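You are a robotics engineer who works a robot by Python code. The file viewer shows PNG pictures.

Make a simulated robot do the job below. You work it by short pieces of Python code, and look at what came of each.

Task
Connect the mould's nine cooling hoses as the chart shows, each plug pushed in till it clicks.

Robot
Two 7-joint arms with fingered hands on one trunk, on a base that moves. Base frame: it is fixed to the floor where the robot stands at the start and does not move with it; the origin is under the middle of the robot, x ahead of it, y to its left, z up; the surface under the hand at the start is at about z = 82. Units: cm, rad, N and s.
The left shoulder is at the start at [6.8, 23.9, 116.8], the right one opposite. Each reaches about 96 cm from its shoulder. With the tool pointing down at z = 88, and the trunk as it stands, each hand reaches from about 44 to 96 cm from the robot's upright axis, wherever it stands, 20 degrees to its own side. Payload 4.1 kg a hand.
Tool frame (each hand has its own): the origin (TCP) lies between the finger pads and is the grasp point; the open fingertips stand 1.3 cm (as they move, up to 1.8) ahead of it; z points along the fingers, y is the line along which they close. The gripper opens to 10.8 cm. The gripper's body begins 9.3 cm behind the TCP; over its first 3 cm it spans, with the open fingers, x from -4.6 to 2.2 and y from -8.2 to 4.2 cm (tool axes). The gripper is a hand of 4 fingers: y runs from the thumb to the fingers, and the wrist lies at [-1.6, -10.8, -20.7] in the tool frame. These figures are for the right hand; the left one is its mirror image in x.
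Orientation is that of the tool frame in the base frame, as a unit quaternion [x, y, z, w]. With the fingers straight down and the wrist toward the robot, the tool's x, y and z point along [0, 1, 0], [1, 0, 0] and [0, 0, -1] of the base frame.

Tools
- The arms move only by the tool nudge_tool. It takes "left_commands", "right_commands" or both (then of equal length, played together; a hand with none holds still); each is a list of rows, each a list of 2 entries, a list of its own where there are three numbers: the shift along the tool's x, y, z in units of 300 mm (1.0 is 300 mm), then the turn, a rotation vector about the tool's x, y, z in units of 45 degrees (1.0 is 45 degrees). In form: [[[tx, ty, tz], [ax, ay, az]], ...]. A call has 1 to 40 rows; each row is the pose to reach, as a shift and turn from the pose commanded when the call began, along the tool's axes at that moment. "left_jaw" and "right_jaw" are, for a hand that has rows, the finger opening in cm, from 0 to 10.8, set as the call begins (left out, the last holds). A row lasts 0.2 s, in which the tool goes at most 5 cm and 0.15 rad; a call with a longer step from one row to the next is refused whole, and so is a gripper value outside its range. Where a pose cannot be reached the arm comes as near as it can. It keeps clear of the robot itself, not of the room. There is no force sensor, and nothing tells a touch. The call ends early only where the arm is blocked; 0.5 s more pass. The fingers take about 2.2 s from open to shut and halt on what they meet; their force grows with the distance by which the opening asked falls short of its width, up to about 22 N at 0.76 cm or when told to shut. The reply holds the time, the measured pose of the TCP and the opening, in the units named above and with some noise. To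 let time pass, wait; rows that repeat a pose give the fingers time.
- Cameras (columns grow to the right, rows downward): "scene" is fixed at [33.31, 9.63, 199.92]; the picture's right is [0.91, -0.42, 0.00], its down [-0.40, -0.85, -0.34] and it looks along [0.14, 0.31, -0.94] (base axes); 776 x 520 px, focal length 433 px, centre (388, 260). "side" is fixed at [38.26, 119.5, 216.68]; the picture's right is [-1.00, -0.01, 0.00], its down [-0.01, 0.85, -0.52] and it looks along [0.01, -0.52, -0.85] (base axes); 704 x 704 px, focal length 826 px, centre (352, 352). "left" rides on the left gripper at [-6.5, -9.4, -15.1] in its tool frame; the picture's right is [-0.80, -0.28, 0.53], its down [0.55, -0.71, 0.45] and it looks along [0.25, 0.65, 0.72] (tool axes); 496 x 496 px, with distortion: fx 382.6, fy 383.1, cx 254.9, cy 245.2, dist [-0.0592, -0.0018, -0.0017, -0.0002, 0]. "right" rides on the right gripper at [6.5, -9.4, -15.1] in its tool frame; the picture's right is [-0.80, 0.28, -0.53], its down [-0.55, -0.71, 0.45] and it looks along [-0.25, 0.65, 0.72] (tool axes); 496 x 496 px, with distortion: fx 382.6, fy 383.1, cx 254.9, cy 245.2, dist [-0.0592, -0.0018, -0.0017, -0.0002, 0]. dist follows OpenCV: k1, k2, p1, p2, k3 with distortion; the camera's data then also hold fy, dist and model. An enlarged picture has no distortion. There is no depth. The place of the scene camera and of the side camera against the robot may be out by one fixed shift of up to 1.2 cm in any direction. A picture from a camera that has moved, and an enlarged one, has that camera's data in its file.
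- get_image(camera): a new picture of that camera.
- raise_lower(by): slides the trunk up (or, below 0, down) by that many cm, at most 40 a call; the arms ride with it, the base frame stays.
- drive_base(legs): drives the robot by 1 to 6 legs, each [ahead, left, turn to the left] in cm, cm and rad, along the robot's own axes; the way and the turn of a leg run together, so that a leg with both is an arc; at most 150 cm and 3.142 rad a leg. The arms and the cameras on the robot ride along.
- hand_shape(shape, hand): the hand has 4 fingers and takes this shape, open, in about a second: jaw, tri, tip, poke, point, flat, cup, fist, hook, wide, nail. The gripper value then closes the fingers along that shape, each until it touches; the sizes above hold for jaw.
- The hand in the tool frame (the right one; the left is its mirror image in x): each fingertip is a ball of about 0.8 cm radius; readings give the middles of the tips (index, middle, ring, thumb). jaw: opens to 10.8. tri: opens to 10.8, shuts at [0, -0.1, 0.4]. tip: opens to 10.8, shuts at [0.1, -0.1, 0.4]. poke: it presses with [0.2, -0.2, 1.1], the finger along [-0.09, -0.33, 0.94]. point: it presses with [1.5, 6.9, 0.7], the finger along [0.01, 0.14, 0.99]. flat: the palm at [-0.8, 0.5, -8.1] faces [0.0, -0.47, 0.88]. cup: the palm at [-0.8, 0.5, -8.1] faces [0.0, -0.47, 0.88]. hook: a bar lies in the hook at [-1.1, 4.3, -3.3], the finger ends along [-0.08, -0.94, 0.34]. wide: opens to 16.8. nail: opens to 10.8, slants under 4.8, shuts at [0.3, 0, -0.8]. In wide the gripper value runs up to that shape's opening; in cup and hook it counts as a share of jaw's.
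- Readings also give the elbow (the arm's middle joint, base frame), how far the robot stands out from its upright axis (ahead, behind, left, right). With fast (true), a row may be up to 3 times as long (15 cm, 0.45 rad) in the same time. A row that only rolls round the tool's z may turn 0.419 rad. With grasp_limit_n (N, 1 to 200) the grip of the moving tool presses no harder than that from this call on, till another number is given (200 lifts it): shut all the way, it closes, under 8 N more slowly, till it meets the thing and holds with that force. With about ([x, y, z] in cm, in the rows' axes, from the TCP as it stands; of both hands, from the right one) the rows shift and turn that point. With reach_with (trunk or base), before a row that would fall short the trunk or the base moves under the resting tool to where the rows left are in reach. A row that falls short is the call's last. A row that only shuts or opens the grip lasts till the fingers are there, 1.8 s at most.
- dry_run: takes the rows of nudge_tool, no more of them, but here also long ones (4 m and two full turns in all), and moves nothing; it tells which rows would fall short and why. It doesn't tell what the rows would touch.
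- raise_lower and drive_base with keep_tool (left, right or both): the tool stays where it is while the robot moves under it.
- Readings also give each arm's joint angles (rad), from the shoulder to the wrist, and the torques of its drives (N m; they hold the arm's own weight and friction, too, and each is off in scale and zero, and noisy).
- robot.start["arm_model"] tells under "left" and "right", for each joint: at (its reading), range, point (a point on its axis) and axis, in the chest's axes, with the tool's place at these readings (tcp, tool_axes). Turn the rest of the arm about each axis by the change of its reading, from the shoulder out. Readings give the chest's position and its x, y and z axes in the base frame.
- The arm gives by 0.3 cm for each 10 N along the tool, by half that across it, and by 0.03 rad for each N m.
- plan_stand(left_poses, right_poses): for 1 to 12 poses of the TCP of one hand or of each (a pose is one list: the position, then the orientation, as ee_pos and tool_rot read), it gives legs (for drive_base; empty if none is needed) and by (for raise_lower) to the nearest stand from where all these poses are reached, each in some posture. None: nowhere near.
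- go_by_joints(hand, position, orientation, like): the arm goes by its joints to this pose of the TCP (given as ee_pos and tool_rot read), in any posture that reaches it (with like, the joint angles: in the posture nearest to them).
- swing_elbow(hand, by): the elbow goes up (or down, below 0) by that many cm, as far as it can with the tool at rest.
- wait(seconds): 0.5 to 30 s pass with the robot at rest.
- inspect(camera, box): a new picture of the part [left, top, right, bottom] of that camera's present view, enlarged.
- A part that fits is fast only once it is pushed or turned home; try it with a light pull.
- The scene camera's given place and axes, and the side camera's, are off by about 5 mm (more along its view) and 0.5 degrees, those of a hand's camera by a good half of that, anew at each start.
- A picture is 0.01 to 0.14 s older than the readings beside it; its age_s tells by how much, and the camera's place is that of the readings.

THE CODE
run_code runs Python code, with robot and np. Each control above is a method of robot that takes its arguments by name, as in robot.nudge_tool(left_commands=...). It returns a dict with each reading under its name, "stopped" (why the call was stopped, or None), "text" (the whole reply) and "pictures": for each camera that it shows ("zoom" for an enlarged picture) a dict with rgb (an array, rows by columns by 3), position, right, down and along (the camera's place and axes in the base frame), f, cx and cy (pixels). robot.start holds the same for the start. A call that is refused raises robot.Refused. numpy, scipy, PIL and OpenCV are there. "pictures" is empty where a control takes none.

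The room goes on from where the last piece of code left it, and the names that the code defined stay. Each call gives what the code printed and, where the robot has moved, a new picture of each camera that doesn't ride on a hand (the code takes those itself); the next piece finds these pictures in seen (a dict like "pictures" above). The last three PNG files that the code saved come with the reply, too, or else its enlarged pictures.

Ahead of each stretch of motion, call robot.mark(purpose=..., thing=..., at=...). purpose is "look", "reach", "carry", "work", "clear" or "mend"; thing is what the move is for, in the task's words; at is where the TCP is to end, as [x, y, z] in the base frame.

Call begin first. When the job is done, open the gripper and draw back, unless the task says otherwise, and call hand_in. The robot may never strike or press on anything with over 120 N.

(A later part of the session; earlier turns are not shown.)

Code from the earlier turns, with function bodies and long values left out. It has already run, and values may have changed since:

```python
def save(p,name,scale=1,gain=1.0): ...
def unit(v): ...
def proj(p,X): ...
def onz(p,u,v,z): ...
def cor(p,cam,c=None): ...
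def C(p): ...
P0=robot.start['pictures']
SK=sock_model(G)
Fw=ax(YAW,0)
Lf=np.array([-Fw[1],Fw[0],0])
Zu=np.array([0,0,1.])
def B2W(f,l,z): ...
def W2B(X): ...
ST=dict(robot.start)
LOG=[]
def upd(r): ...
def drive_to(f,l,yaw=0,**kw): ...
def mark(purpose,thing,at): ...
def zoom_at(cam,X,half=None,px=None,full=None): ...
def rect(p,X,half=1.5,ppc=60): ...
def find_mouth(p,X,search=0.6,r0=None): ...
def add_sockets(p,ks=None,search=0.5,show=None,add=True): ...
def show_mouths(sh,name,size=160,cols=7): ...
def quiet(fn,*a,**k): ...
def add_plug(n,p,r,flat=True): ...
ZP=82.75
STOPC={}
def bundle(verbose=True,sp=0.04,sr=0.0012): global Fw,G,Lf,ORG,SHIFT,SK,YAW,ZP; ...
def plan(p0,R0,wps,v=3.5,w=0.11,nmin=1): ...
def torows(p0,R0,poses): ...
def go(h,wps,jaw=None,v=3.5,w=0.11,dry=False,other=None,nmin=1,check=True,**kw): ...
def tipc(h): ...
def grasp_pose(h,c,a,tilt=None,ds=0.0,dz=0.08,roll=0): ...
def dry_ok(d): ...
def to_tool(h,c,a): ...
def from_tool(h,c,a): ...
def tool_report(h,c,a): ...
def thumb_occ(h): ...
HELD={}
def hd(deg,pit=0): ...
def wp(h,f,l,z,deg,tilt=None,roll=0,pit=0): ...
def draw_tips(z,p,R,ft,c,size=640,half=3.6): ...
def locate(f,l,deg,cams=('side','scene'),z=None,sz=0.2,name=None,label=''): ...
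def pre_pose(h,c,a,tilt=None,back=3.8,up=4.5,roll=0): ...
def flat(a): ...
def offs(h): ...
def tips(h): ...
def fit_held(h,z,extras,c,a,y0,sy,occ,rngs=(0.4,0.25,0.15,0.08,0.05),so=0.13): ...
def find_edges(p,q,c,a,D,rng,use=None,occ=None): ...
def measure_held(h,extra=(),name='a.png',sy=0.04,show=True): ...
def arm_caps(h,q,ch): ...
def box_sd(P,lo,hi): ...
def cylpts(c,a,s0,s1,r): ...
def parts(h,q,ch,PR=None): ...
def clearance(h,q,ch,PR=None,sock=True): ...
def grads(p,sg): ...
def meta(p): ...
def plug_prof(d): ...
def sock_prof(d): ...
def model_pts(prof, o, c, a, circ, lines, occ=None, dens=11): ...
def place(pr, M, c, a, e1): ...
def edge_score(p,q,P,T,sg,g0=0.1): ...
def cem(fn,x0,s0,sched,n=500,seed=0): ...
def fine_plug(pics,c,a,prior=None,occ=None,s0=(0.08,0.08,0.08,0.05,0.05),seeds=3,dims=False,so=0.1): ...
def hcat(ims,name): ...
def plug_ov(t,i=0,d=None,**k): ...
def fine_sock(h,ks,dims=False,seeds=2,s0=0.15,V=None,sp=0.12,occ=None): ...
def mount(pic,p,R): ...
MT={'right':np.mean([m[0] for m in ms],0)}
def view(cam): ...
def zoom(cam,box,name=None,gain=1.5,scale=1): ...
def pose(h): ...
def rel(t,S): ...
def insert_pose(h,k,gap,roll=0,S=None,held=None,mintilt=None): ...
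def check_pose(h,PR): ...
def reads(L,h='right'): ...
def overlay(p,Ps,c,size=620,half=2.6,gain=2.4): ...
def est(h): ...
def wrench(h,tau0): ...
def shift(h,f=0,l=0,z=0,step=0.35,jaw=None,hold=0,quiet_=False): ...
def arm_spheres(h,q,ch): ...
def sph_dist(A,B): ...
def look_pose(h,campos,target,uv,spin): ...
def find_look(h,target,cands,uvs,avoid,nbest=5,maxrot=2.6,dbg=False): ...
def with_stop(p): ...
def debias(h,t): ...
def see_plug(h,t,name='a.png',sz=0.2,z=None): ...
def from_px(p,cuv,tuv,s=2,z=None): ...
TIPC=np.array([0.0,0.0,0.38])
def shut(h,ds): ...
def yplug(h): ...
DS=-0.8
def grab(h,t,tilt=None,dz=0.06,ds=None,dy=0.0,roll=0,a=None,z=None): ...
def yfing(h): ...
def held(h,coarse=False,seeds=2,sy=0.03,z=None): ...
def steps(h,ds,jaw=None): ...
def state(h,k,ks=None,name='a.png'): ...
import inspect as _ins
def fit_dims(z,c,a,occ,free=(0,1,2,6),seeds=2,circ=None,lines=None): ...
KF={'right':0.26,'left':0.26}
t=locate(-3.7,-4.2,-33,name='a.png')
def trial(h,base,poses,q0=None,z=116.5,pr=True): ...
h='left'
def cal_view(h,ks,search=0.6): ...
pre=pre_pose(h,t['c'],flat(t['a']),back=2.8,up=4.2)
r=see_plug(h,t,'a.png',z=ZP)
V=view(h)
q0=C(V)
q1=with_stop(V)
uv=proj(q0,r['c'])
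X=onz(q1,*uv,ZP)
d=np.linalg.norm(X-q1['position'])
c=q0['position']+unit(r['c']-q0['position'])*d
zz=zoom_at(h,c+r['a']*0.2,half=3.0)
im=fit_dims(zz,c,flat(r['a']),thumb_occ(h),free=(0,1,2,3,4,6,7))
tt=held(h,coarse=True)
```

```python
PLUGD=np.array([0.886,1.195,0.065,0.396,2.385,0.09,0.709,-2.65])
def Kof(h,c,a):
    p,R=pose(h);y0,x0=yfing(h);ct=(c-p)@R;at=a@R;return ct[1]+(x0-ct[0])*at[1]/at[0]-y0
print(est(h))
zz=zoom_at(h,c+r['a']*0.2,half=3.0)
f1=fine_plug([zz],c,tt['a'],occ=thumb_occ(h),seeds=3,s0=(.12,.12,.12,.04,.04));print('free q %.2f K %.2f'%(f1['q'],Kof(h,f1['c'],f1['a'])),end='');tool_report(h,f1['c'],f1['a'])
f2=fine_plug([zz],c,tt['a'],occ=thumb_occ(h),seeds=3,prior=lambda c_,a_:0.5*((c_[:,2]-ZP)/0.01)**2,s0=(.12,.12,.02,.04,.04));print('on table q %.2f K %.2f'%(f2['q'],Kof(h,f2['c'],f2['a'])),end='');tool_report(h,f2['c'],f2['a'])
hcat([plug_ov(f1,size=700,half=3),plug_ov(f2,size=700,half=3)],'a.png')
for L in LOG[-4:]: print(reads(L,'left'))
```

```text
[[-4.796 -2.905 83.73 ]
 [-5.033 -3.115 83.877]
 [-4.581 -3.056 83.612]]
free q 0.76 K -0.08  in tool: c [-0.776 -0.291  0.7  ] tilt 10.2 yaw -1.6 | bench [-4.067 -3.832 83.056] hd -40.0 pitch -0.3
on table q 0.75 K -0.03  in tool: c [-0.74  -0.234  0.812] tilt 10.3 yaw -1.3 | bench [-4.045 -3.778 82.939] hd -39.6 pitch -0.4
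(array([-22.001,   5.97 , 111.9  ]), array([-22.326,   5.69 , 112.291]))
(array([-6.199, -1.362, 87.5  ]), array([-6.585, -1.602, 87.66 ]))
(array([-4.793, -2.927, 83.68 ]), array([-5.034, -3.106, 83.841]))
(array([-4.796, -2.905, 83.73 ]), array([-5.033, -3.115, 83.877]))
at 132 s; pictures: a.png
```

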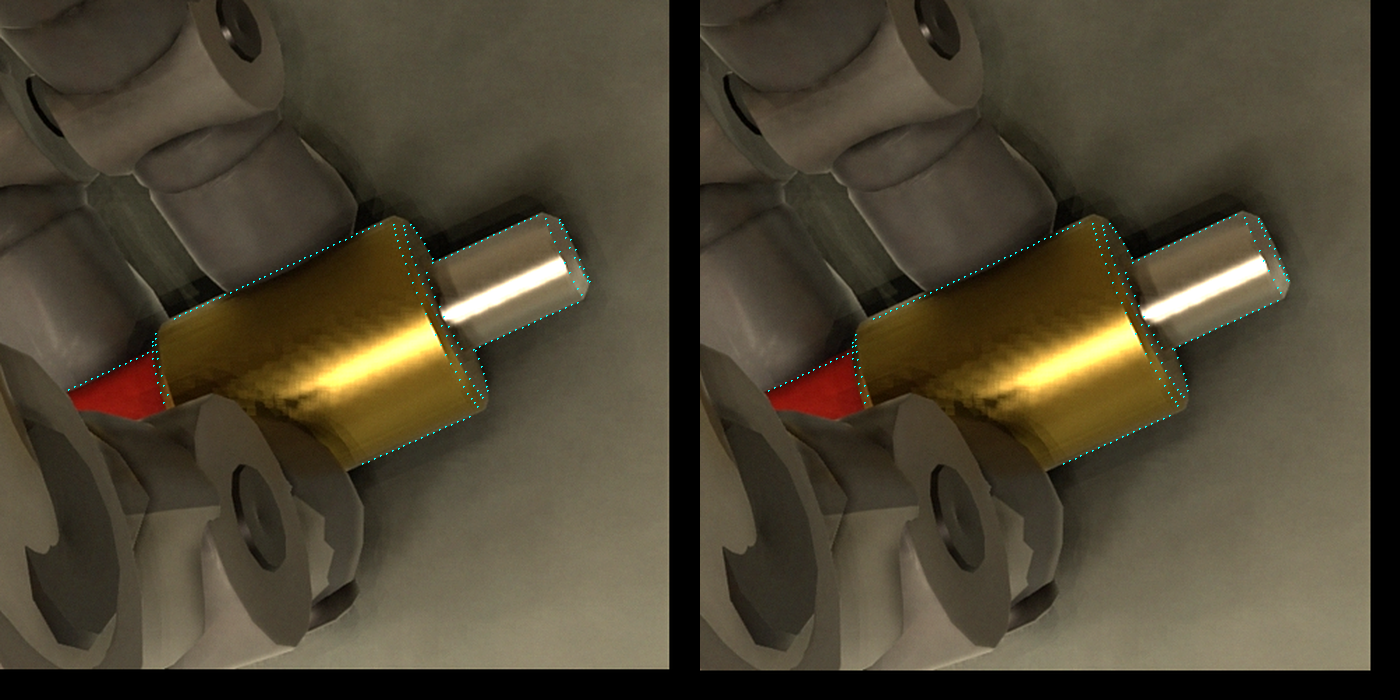

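```python
p,R=pose(h);MT['left']=MT['left']+R.T@(Fw*0.15-Lf*0.07-Zu*0.09);KF['left']=-0.04
p,R=pose(h);print(W2B(p));HELD[h]=tool_report(h,f2['c'],f2['a'])
mark('reach','red hose plug',p-Zu*0.35)
d=flat(f2['a'])*0.15
steps(h,[(0,0,0),(0,0,0),(d@Fw,d@Lf,-0.36)],jaw=2.2)
upd(robot.nudge_tool(left_commands=[[[0,0,0],[0,0,0]]]*4,left_jaw=0))
print(ST['left_gripper_width'],ST['left_fingertips'],est(h))
zz=zoom_at(h,c+r['a']*0.2,half=3.0)
f1=fine_plug([zz],f2['c'],f2['a'],occ=thumb_occ(h),seeds=3,s0=(.12,.12,.12,.04,.04));print('free q %.2f K %.2f'%(f1['q'],Kof(h,f1['c'],f1['a'])),end='');HELD[h]=tool_report(h,f1['c'],f1['a'])
hcat([plug_ov(f1,size=700,half=3)],'a.png')
```

```text
[-4.731 -2.986 83.702]
  in tool: c [-0.883 -0.196  0.929] tilt 10.3 yaw -1.3 | bench [-4.045 -3.778 82.939] hd -39.6 pitch -0.4
  steps to [ 0.116 -0.096 -0.36 ] went [ 0.233 -0.125 -0.39 ] force change [-0.3 -1.2 -1.2] w 2.32
1.09 [[-1.02, 1.27, 0.46], [1.05, 1.17, 0.32], [2.69, -0.48, -7.12], [0.1, -1.38, 0.28]] [[-4.421 -3.081 83.26 ]
 [-4.847 -3.358 83.651]
 [-4.543 -3.242 83.471]]
free q 0.80 K -0.01  in tool: c [-0.744 -0.182  0.54 ] tilt 10.9 yaw -1.2 | bench [-4.005 -3.898 83.073] hd -39.4 pitch -0.5
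at 136 s; pictures: scene, side, a.png
```

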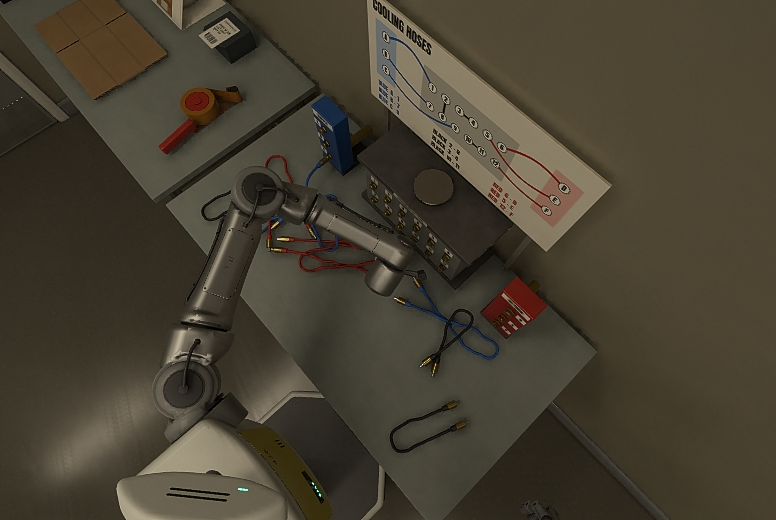

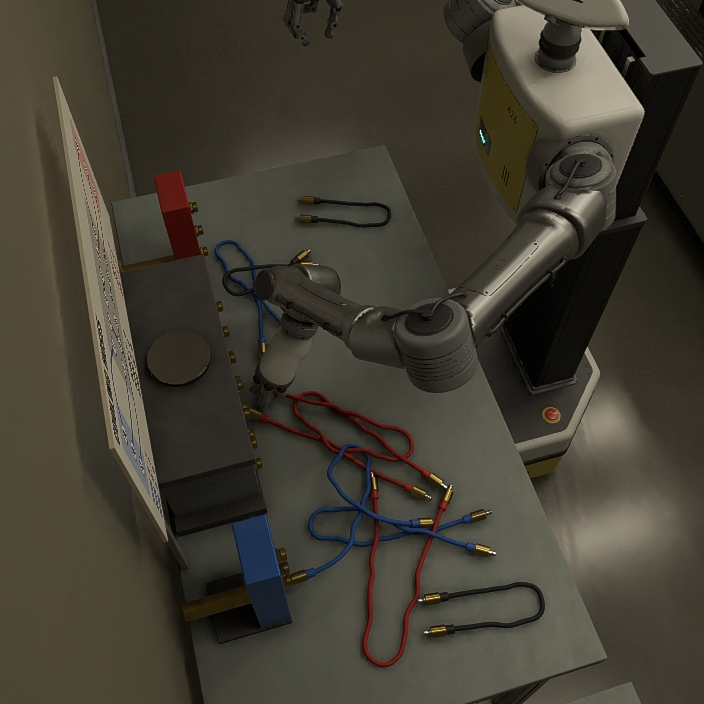

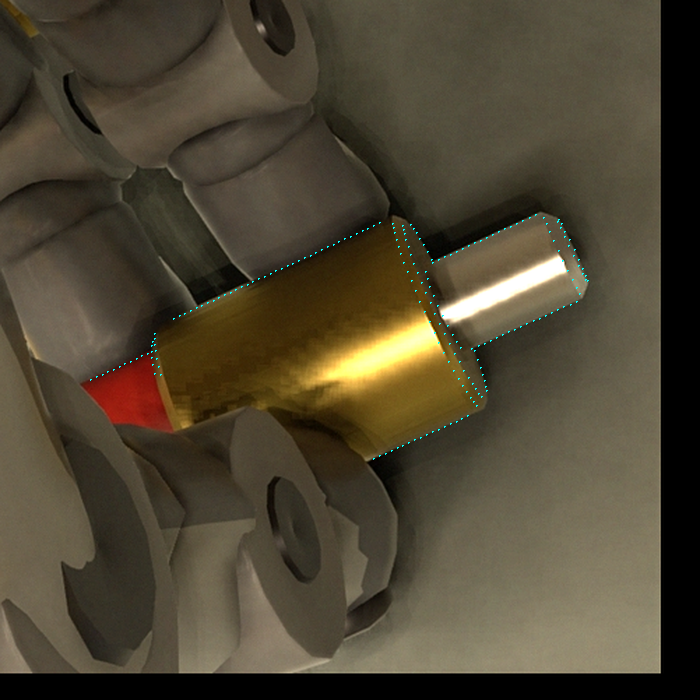

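```python
KF['left']=-0.01
W=[wp('left',-7,-1,90,-38,10,pit=6),wp('left',-13,3,103,-38,10,pit=20),wp('left',-20,9,116,-38,10,pit=28)]
x,y,th=ST['robot x, y, heading'];BASE=tuple(W2B([x,y,0])[:2])
trial(h,BASE,W+[wp('left',-27,16,130,-38,10,pit=30),wp('left',-30,16,142,-38,10,pit=30)])
mark('carry','red hose',W[-1][0])
go(h,W,v=3.0)
print(ST['left_fingertips']);tt=held(h);hcat([tt['ov']],'b.png')
save(zoom_at('scene',B2W(-17,12,90),half=24),'a.png',1.5,1.6);save(zoom_at('side',B2W(-17,12,90),half=26),'c.png',1.3,1.6)
```

```text
[-7. -1. 90.] err 0.000 mg 0.55 worst 0.000 0.55 [ 1.6  1.1 -1.7  2.  -2.2  1.3 -0.8] elbow [-31.  22. 126.] 
  [-13.   3. 103.] err 0.000 mg 0.22 worst 0.000 0.22 [ 1.6  1.5 -1.5  2.3 -2.2  1.3 -0.8] elbow [-44.  30. 130.] 
  [-20.   9. 116.] err 0.000 mg 0.17 worst 0.001 0.16 [ 1.6  2.  -1.2  2.3 -1.8  1.2 -1.1] elbow [-61.  33. 131.] 
  [-27.  16. 130.] err 0.000 mg 0.32 worst 0.000 0.18 [ 1.7  2.2 -1.   2.1 -1.4  1.3 -1.6] elbow [-71.  31. 130.] 
  [-30.  16. 142.] err 0.000 mg 0.33 worst 0.000 0.33 [ 1.5  2.1 -0.5  1.8 -1.4  1.7 -1.7] elbow [-65.  32. 133.] 
left n=15 at [-19.726   9.019 115.987] err [ 0.274  0.019 -0.013] rot [ 0.006  0.003 -0.001] w 0.02
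[[-1.01, 0.88, 0.54], [1.03, -0.69, -0.16], [2.68, -0.8, -6.4], [-0.34, 0.14, 0.18]]
  held q 0.36 K -0.00 w 0.02  in tool: c [-0.592 -0.415 -0.253] tilt 19.2 yaw -1.9 | bench [-19.737   8.497 116.548] hd -40.1 pitch 18.5
at 139 s; pictures: scene, side, b.png, a.png, c.png
```

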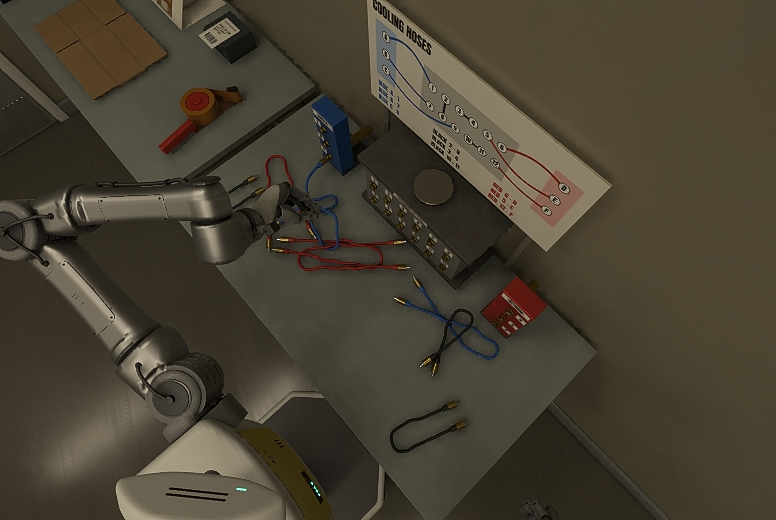

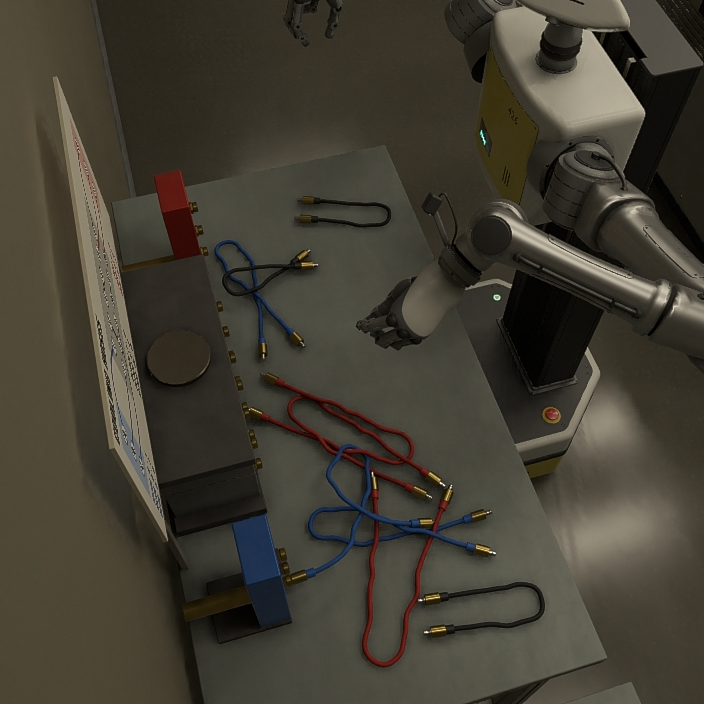

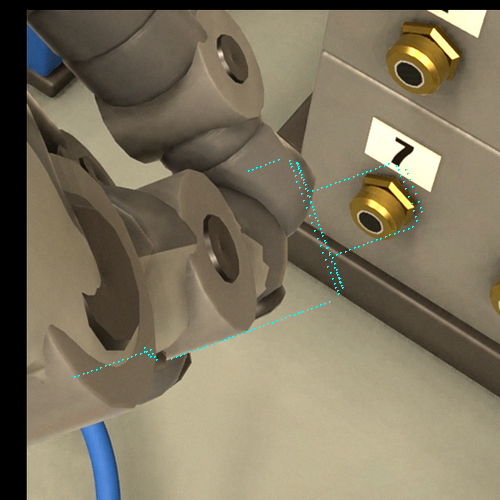

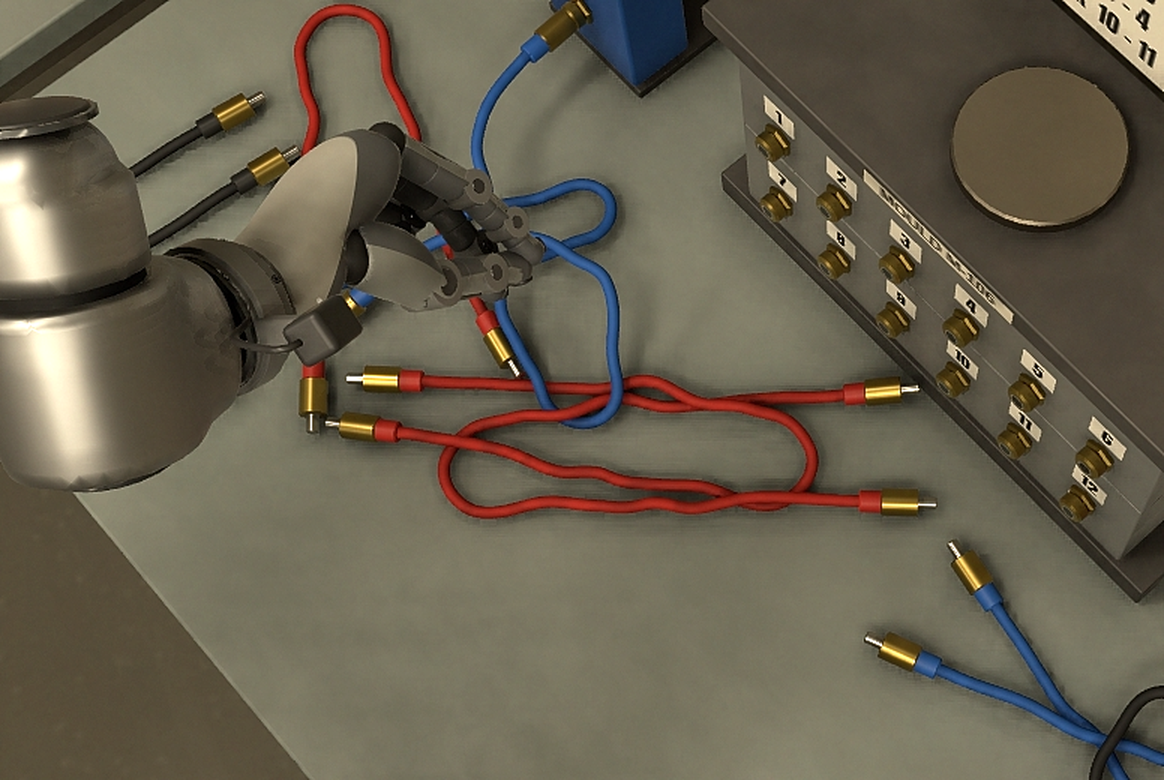

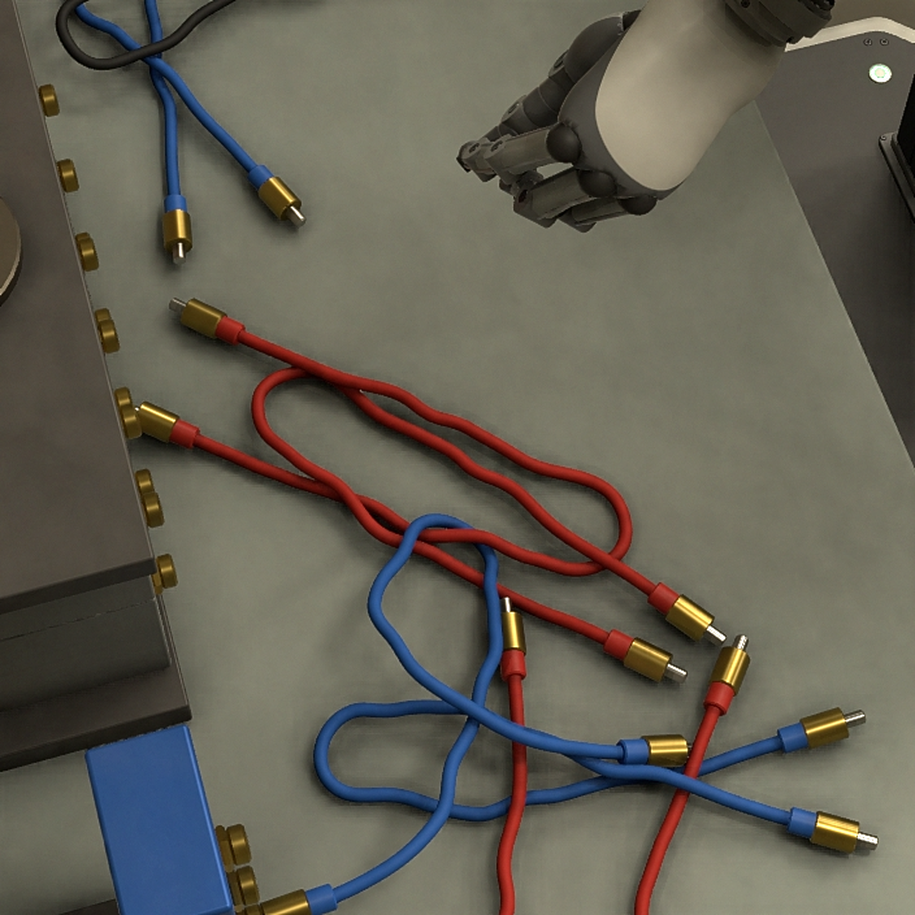

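```python
p,R=pose('right');z=zoom_at('side',p-R[:,2]*3,half=8);save(z,'a.png',1.3,2.2)
q=C(z);print('view dir in tool',unit(p-q['position'])@R,ST['right_fingertips'])
z=zoom_at('scene',p-R[:,2]*3,half=8);save(z,'b.png',1.3,2.2);q=C(z);print('view dir in tool',unit(p-q['position'])@R)
save(zoom_at('right',p-R[:,2]*1,half=5),'c.png',2,2.5)
for L in LOG:
    if 'right_fingertips' in L and L['right_gripper_width']<1.7: print(L['time_s'],L['right_shape'],L['right_gripper_width'],L['right_fingertips'][:2],L['right_fingertips'][3],W2B(np.array(L['right_ee_pos'])).round(2))
```

```text
view dir in tool [-0.831 -0.183  0.525] [[0.92, 2.36, 0.45], [-1.04, 2.27, 0.42], [-2.65, -0.87, -6.03], [-0.17, -2.49, 0.27]]
view dir in tool [-0.413  0.053  0.909]
21.7 tip 1.08 [[0.24, 0.98, 0.34], [-0.91, -0.37, -5.88]] [0.0, -1.66, 0.31] [-8.92  3.72 83.25]
23.7 tip 1.15 [[0.07, 1.02, 0.45], [-0.93, -0.28, -6.39]] [-0.02, -1.77, 0.27] [-17.13  12.02  85.7 ]
27.8 tip 0.0 [[0.12, 0.19, 0.38], [-0.92, -0.38, -5.38]] [0.15, -0.88, 0.45] [ -4.69 -34.42  88.66]
36.6 tip 0.8 [[0.24, 0.71, 0.51], [-0.9, -0.22, -6.31]] [-0.17, -2.18, 0.39] [-18.48   3.82  85.39]
40.4 tip 0.93 [[0.2, 0.78, 0.47], [-0.9, -0.22, -6.31]] [-0.17, -2.0, 0.22] [-18.47   3.8   85.35]
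41.3 tip 0.93 [[0.2, 0.78, 0.47], [-0.9, -0.22, -6.31]] [-0.17, -2.0, 0.22] [-18.54   3.67  83.87]
52.1 tri 0.98 [[0.91, 1.33, 0.48], [-0.92, 1.13, 0.3]] [0.03, -1.36, 0.33] [-18.82   3.65  83.24]
54.4 tri 0.97 [[0.91, 1.28, 0.41], [-0.9, 1.12, 0.4]] [0.03, -1.36, 0.33] [-15.17  17.75  87.91]
56.3 tri 0.97 [[0.91, 1.28, 0.41], [-0.9, 1.12, 0.4]] [0.03, -1.36, 0.33] [-14.93  16.26 100.17]
58.2 tri 0.99 [[0.91, 1.28, 0.41], [-0.9, 1.12, 0.4]] [0.03, -1.36, 0.33] [-15.13  14.87 114.94]
65.1 tri 0.99 [[1.1, 1.32, 0.4], [-0.9, 1.12, 0.4]] [0.03, -1.36, 0.33] [-15.12  14.24 115.09]
69.0 tri 0.98 [[0.89, 1.33, 0.38], [-1.02, 1.25, 0.37]] [0.03, -1.36, 0.33] [-7.04 33.89 88.15]
70.6 tri 0.99 [[0.89, 1.33, 0.38], [-1.02, 1.25, 0.37]] [0.03, -1.36, 0.33] [-3.53 34.3  88.49]
71.8 tri 1.09 [[0.96, 1.23, 0.31], [-0.98, 1.34, 0.42]] [0.06, -1.14, 0.17] [-2.8  34.24 88.35]
73.0 tri 0.99 [[1.04, 0.98, 0.31], [-0.9, 1.12, 0.46]] [0.0, -1.17, 0.29] [-6.31 34.28 88.36]
74.7 tri 0.95 [[1.03, 0.97, 0.33], [-0.85, 1.13, 0.23]] [0.06, -1.33, 0.31] [-7.7  31.95 83.55]
80.6 tri 0.69 [[0.96, 1.0, 0.41], [-0.78, 0.94, 0.47]] [0.0, -1.38, 0.22] [-7.92 31.97 83.48]
83.8 tri 0.21 [[0.95, 0.75, 0.51], [-0.6, 0.87, 0.48]] [-0.01, -1.49, 0.38] [-6.8  33.71 88.4 ]
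85.4 tri 0.01 [[1.01, 0.26, 0.44], [-0.98, -0.48, -0.02]] [0.26, -0.31, 0.14] [-6.34 33.84 88.6 ]
92.4 tri 0.99 [[0.88, 1.23, 0.36], [-0.87, 1.18, 0.33]] [0.03, -1.44, 0.33] [-8.56 38.77 83.56]
95.7 tri 0.96 [[0.98, 1.24, 0.42], [-0.87, 1.18, 0.33]] [0.03, -1.44, 0.33] [-5.14 34.04 88.21]
96.7 tri 0.95 [[0.98, 1.24, 0.42], [-0.93, 1.29, 0.48]] [0.03, -1.44, 0.33] [-3.6  34.1  88.34]
99.0 tri 0.73 [[0.97, 1.22, 0.39], [-0.89, 1.21, 0.34]] [0.02, -1.3, 0.27] [-3.17 33.74 88.3 ]
100.8 tri 0.71 [[0.92, 1.22, 0.5], [-0.89, 1.21, 0.34]] [0.02, -1.3, 0.27] [-2.48 34.02 88.24]
101.9 tri 0.71 [[0.98, 1.18, 0.44], [-0.89, 1.21, 0.34]] [-0.02, -1.2, 0.35] [-1.92 33.96 88.38]
103.0 tri 0.71 [[0.98, 1.18, 0.44], [-0.89, 1.21, 0.34]] [-0.02, -1.2, 0.35] [-2.06 34.09 88.31]
106.3 tri 1.23 [[0.94, 1.55, 0.55], [-0.95, 1.39, 0.45]] [0.01, -1.55, 0.28] [-3.58 34.02 88.24]
107.5 tri 0.88 [[0.77, 1.43, 0.47], [-1.13, 1.08, 0.39]] [0.06, -1.06, 0.32] [-3.21 34.16 88.22]
108.7 tri 0.85 [[0.77, 1.43, 0.47], [-1.13, 1.08, 0.39]] [0.06, -1.06, 0.32] [-3.31 34.05 88.3 ]
at 139 s; pictures: a.png, b.png, c.png
```

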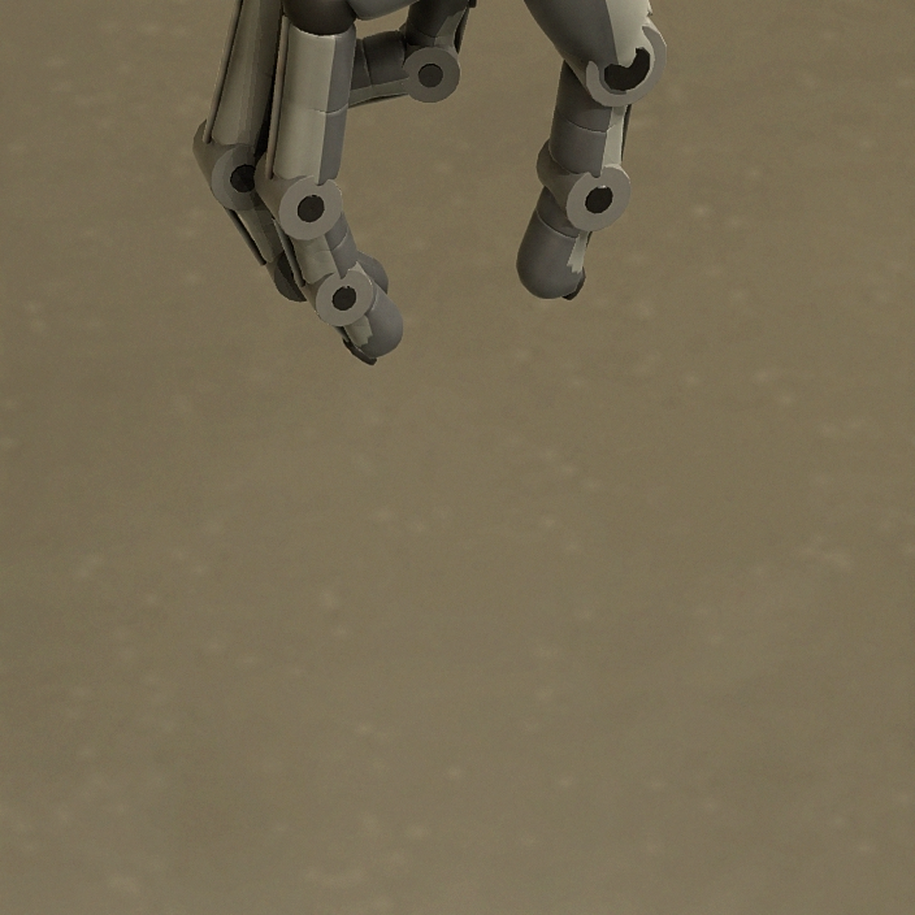

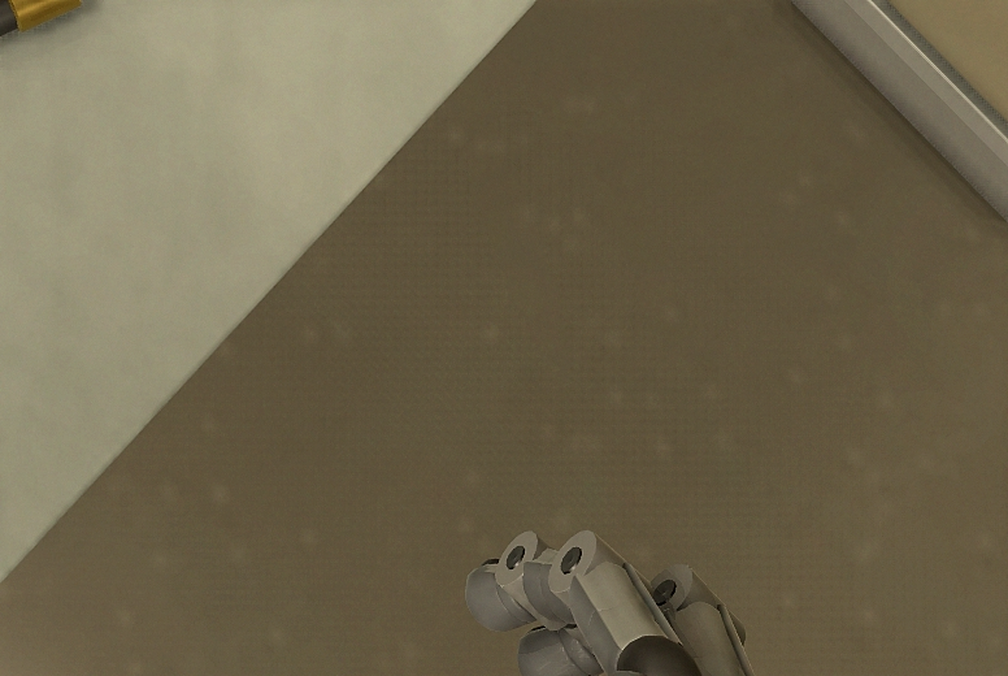

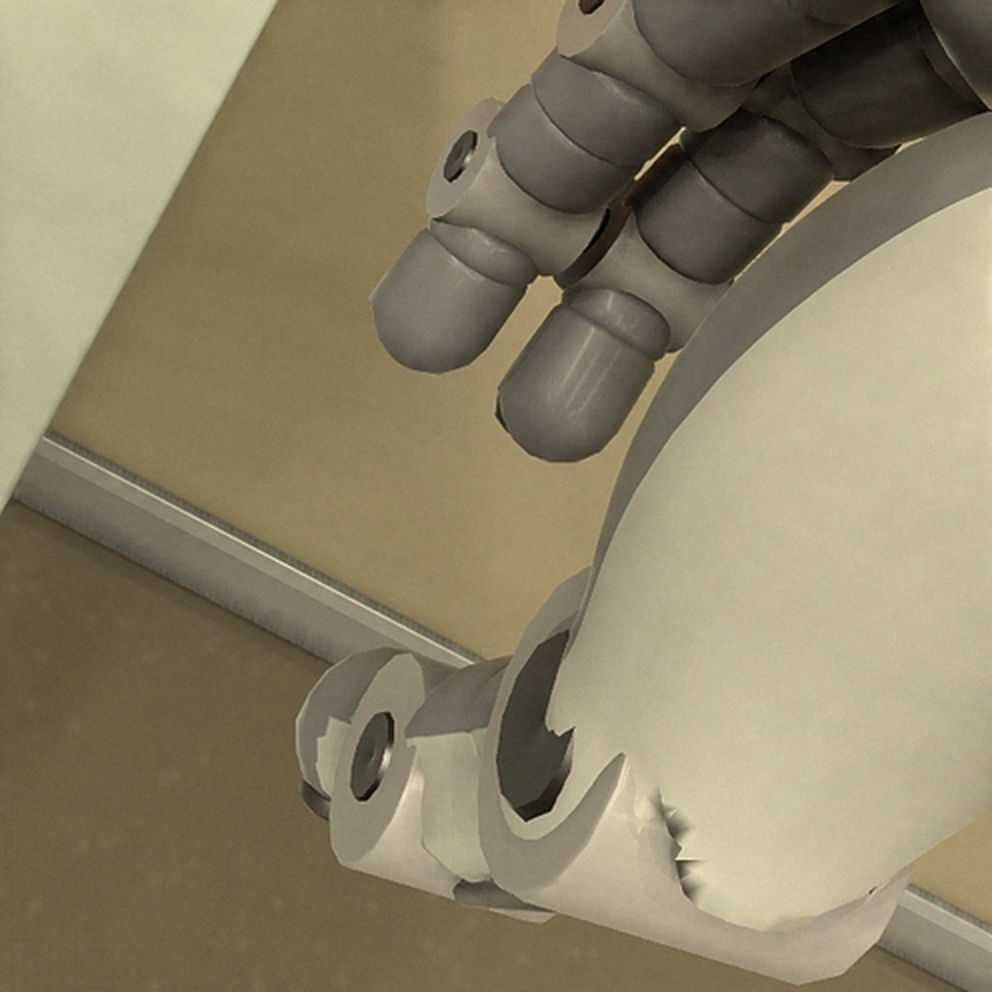

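```python
P0['scene']=view('scene');P0['side']=view('side')
t=locate(-4.8,-5.2,-42)
TILT=np.radians(9)
pre=pre_pose(h,t['c'],flat(t['a']),back=2.8,up=4.2)
mark('mend','red hose plug',grasp_pose(h,t['c'],flat(t['a']),ds=DS)[0])
go(h,[wp('left',-12,1,97,-42,9,pit=8),pre],jaw=2.8,v=4.2)
sh=cal_view('left',['2','3','4','5','8','9','10','11'])
quiet(bundle,sp=0.08,sr=0.002) if False else bundle(sp=0.08,sr=0.002)
r=see_plug(h,t,'a.png',z=ZP);print(est(h))
```

```text
[-5.605 -5.014 82.879] hd -43.7 pitch 0.4 inl 131 [85, 98]
left n=10 at [-7.999 -3.107 87.498] err [-0.325 -0.066 -0.036] rot [-0.003 -0.002 -0.001] w 2.62
  left 2 dl,dz [-0.082 -0.024] r 0.480 sc 0.94 n 48 rms 0.003 ok
  left 3 dl,dz [-0.077 -0.016] r 0.480 sc 0.96 n 48 rms 0.002 ok
  left 4 dl,dz [-0.075 -0.008] r 0.480 sc 1.11 n 48 rms 0.002 ok
  left 8 dl,dz [-0.118 -0.007] r 0.480 sc 0.79 n 48 rms 0.003 ok
  left 9 dl,dz [-0.111  0.002] r 0.479 sc 0.82 n 48 rms 0.002 ok
  left 10 dl,dz [-0.099  0.011] r 0.479 sc 0.93 n 48 rms 0.002 ok
  left 11 dl,dz [-0.09   0.014] r 0.480 sc 1.24 n 48 rms 0.002 ok
scene [-0.353  0.563 -0.408] [-10.52    5.892   7.738] sd [0.135 0.11  0.148] res 0.22
side [ 0.116 -0.558  0.207] [ 2.577  4.063 -0.098] sd [0.212 0.219 0.18 ] res 0.43
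left [ 0.281  0.03  -0.124] [-0.661 -0.346 -4.71 ] sd [0.092 0.075 0.114] res 0.26
right [ 0.014 -0.059 -0.019] [-5.259 -3.357 -0.949] sd [0.071 0.076 0.128] res 0.33
G [ 57.346  49.097  96.971   0.294   5.505   8.006  47.477  81.668 100.973  67.212  16.524 100.978   6.507] sd [0.077 0.064 0.127 0.001] ZP 82.92 stops rms [0.032 0.055 0.048 1.185 0.812 1.138]
  seen q 0.80: moved [ 0.013 -0.094  0.013]  in tool: c [-2.348  0.226  5.045] tilt 8.8 yaw -0.6 | bench [-5.598 -5.102 82.892] hd -44.3 pitch 0.4
[[-8.025 -2.945 87.57 ]
 [-8.274 -3.186 87.772]
 [-8.005 -3.1   87.498]]
at 142 s; pictures: scene, side, a.png
```

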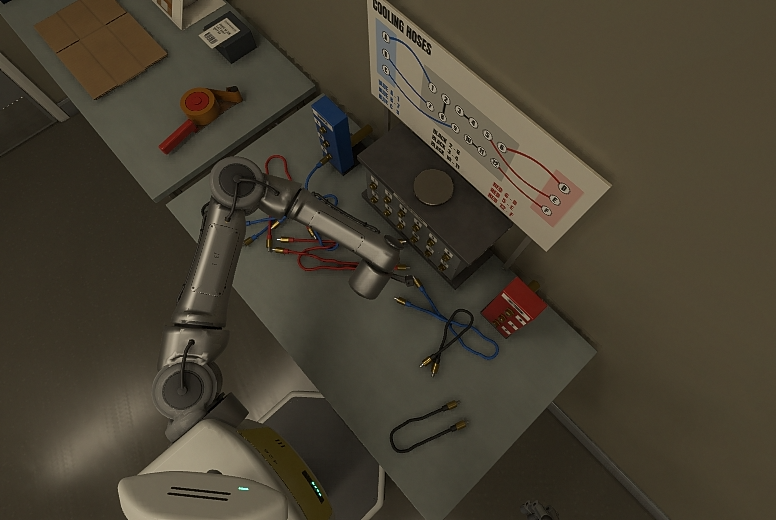

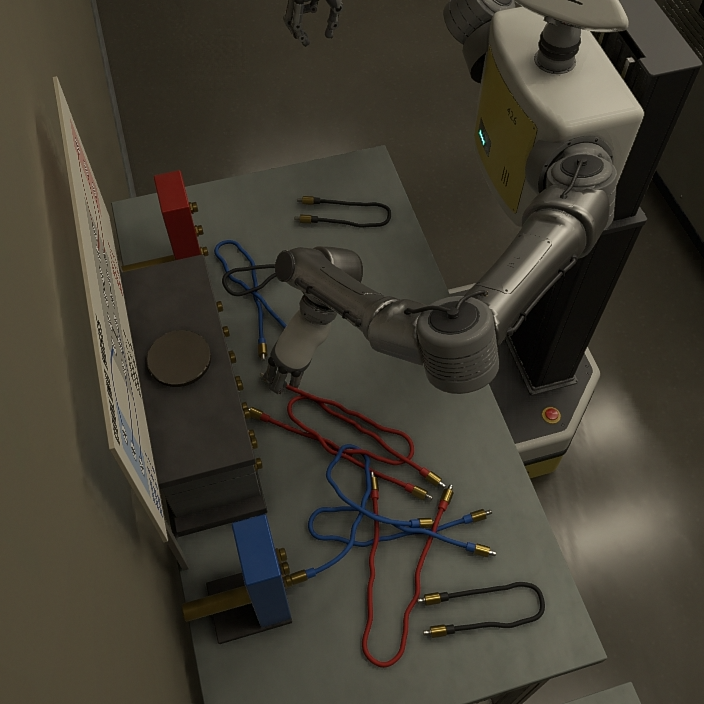

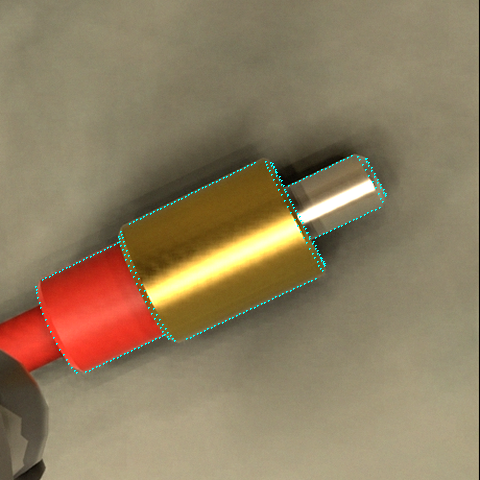

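```python
print(TIPC)
def free_held(h,c,a,s=0.12,name=None,prior=None):
    zz=zoom_at(h,c+a*0.2,half=3.0)
    f1=fine_plug([zz],c,a,occ=thumb_occ(h),seeds=3,s0=(s,s,s,.04,.04),prior=prior)
    if f1['q']<0.68:
        f2=fine_plug([zz],c,a,occ=thumb_occ(h),seeds=4,s0=(2.2*s,2.2*s,2.2*s,.08,.08),prior=prior)
        if f2['q']>f1['q']: f1=f2
    print('  free q %.2f K %.2f w %.2f'%(f1['q'],Kof(h,f1['c'],f1['a']),ST[h+'_gripper_width']),end='');H=tool_report(h,f1['c'],f1['a']);f1['ov']=plug_ov(f1,size=500,half=3);f1['H']=H
    return f1
a=flat(r['a']);c=r['c'].copy();c[2]=ZP
g,R=grasp_pose(h,c,a,ds=DS);g=g+R[:,1]*0.05;g[2]=82.7
tau0=np.array(ST[h+'_joint torques'])
go(h,[(g-a*0.3+Zu*2.4,R),(g+Zu*0.7,R),(g,R)],v=2.0,check=False)
print('force',wrench(h,tau0).round(1),est(h),ST[h+'_fingertips'])
HELD[h]=to_tool(h,c,a);f0=free_held(h,c,a)
upd(robot.nudge_tool(left_commands=[[[0,0,0],[0,0,0]]]*4,left_jaw=0))
print('force',wrench(h,tau0).round(1),est(h),ST[h+'_fingertips'])
f1=free_held(h,f0['c'],f0['a']);HELD[h]=f1['H'];hcat([f0['ov'],f1['ov']],'a.png')
```

```text
[0.   0.   0.38]
left n=5 at [-6.099 -4.283 83.252] err [0.08  0.183 0.552] rot [0.002 0.    0.001] w 2.76
force [ -0.5  -1.6 -13.5] [[-6.146 -4.226 83.34 ]
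 [-6.33  -4.561 83.555]
 [-6.099 -4.283 83.252]] [[-0.82, 2.11, 0.44], [0.92, 2.15, 0.21], [2.67, -0.79, -5.98], [0.04, -2.15, 0.33]]
  free q 0.78 K -0.44 w 2.76  in tool: c [-0.784 -0.246  0.492] tilt 9.2 yaw -0.0 | bench [-5.66  -5.052 82.887] hd -44.3 pitch -0.3
force [ -1.3  -1.6 -14.9] [[-5.879 -4.275 83.33 ]
 [-6.284 -4.573 83.598]
 [-5.995 -4.293 83.37 ]] [[-0.87, 1.08, 0.42], [0.97, 0.93, 0.32], [2.67, -0.79, -5.98], [0.09, -2.17, 0.4]]
  free q 0.76 K 0.09 w 1.27  in tool: c [-0.711 -0.497  0.517] tilt 9.0 yaw -2.3 | bench [-5.783 -5.195 82.972] hd -46.6 pitch 0.0
at 145 s; pictures: scene, side, a.png
```

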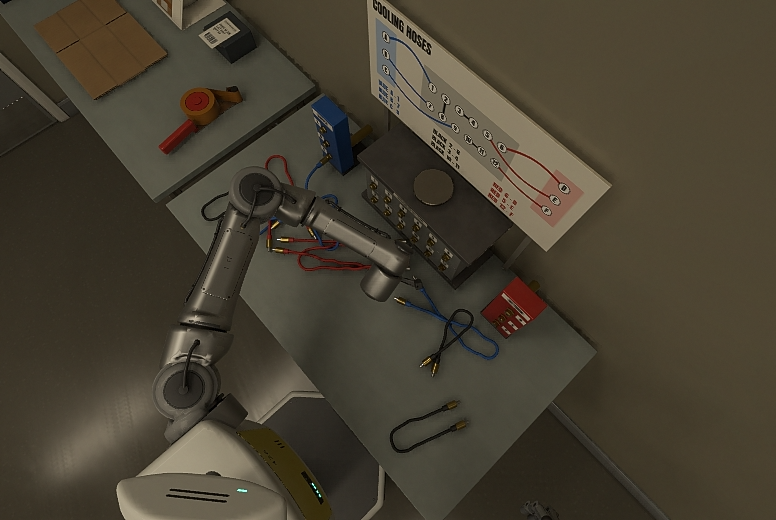

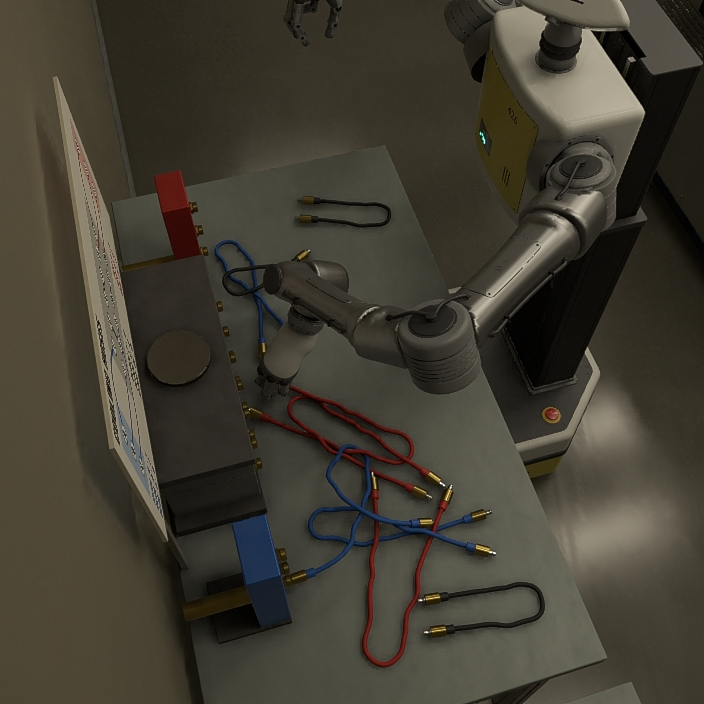

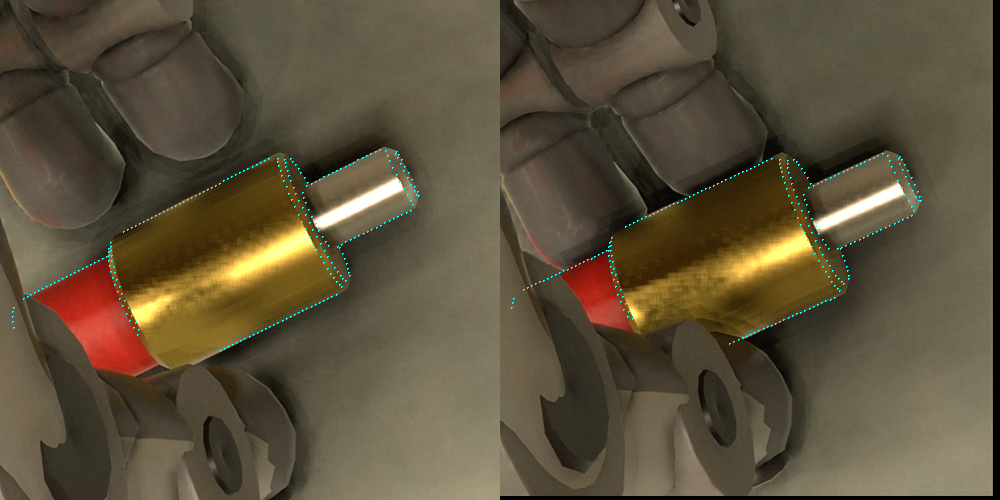

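```python
mark('carry','red hose',pose(h)[0]+Zu*3)
steps(h,[(0,0,0.25),(0,0,0.45),(0,0,0.5),(0,0,0.5)])
print(ST[h+'_fingertips'],wrench(h,tau0).round(1),ST['time_s'])
f2=free_held(h,f1['c'],f1['a'],s=0.18);HELD[h]=f2['H']
steps(h,[(0,0,0.8),(0,0,1.6),(0,0,2.4)])
print(ST[h+'_fingertips'],ST['time_s'])
f3=free_held(h,*from_tool(h,*HELD[h]));HELD[h]=f3['H']
hcat([f2['ov'],f3['ov']],'a.png')
```

```text
steps to [0.  0.  0.5] went [-0.054 -0.107 -0.054] force change [ 0.9  1.4 11.8] w 1.15
[[-0.87, 1.08, 0.42], [1.1, 0.9, 0.24], [2.64, -0.66, -7.04], [0.02, -1.63, 0.3]] [-0.4 -0.2 -3. ] 146.1
  free q 0.77 K 0.01 w 1.15  in tool: c [-0.725 -0.381  0.426] tilt 9.9 yaw -0.1 | bench [-5.782 -5.224 82.939] hd -44.3 pitch -1.0
  steps to [0.  0.  2.4] went [-0.064 -0.005  2.11 ] force change [-0.2  0.2  4.8] w 1.21
[[-0.87, 1.08, 0.42], [0.94, 0.99, 0.29], [2.68, -0.5, -7.1], [0.02, -1.63, 0.3]] 147.2
  free q 0.74 K 0.02 w 1.21  in tool: c [-0.695 -0.353  0.518] tilt 8.0 yaw -0.8 | bench [-5.766 -5.287 85.001] hd -45.1 pitch 1.0
at 147 s; pictures: scene, side, a.png
```

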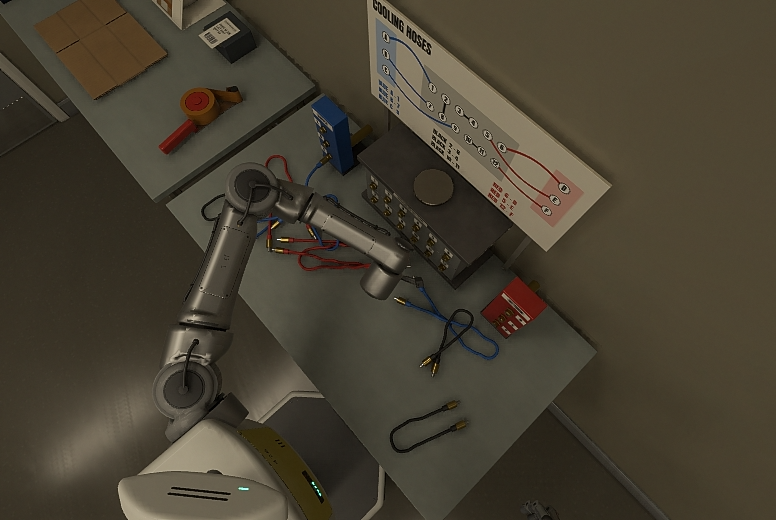

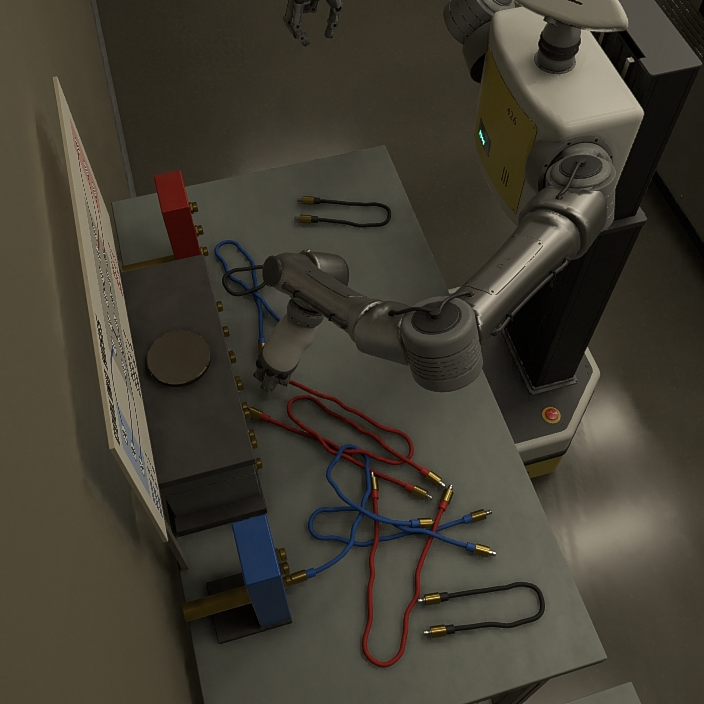

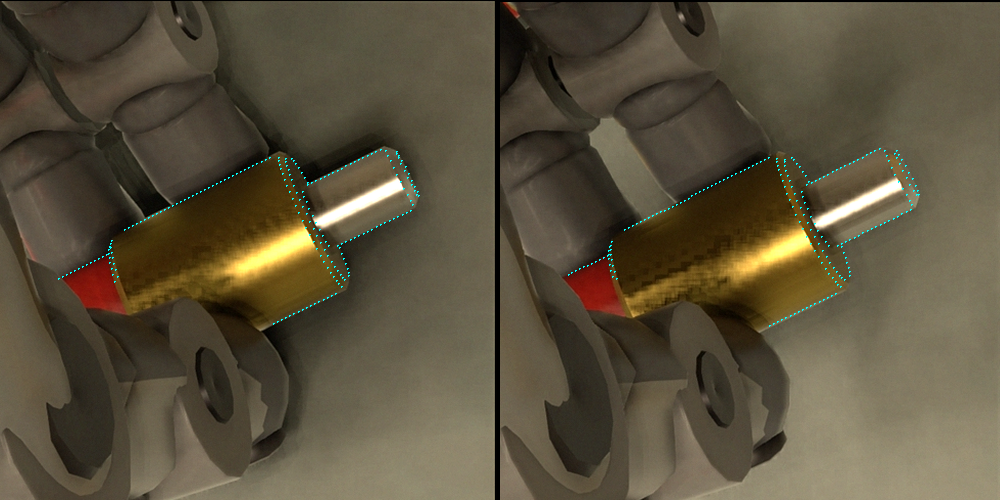

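```python
KF['left']=0.01
tt=held(h);ims=[tt['ov']]
AP=np.array([-27,13.]);u=np.array([-6.1,-4.3])-AP;Rr=np.linalg.norm(u);u/=Rr
def arc(th,pit,dr=0.5): x=AP+u*(Rr+dr)*np.cos(np.radians(th));return wp('left',x[0],x[1],83.3+(Rr+dr)*np.sin(np.radians(th)),-43,9,pit=pit)
mark('carry','red hose',arc(25,16)[0])
go(h,[arc(14,8,0.2),arc(25,16)],v=2.5,check=False)
print(ST[h+'_fingertips'],ST['time_s']);tt=held(h);ims.append(tt['ov']);hcat(ims,'a.png')
```

```text
held q 0.73 K 0.02 w 1.21  in tool: c [-0.699 -0.356  0.51 ] tilt 7.9 yaw -0.9 | bench [-5.766 -5.291 85.009] hd -45.2 pitch 1.1
left n=6 at [-7.86  -2.949 95.061] err [-0.151  0.019  0.083] rot [-0.     0.     0.002] w 1.12
[[-0.97, 1.04, 0.44], [0.79, 1.02, 0.29], [2.68, -0.5, -7.1], [0.02, -1.63, 0.3]] 148.9
  held q 0.78 K 0.00 w 1.12  in tool: c [-0.769 -0.412  0.403] tilt 6.6 yaw -2.3 | bench [-7.506 -3.841 95.02 ] hd -45.3 pitch 18.4
at 149 s; pictures: scene, side, a.png
```

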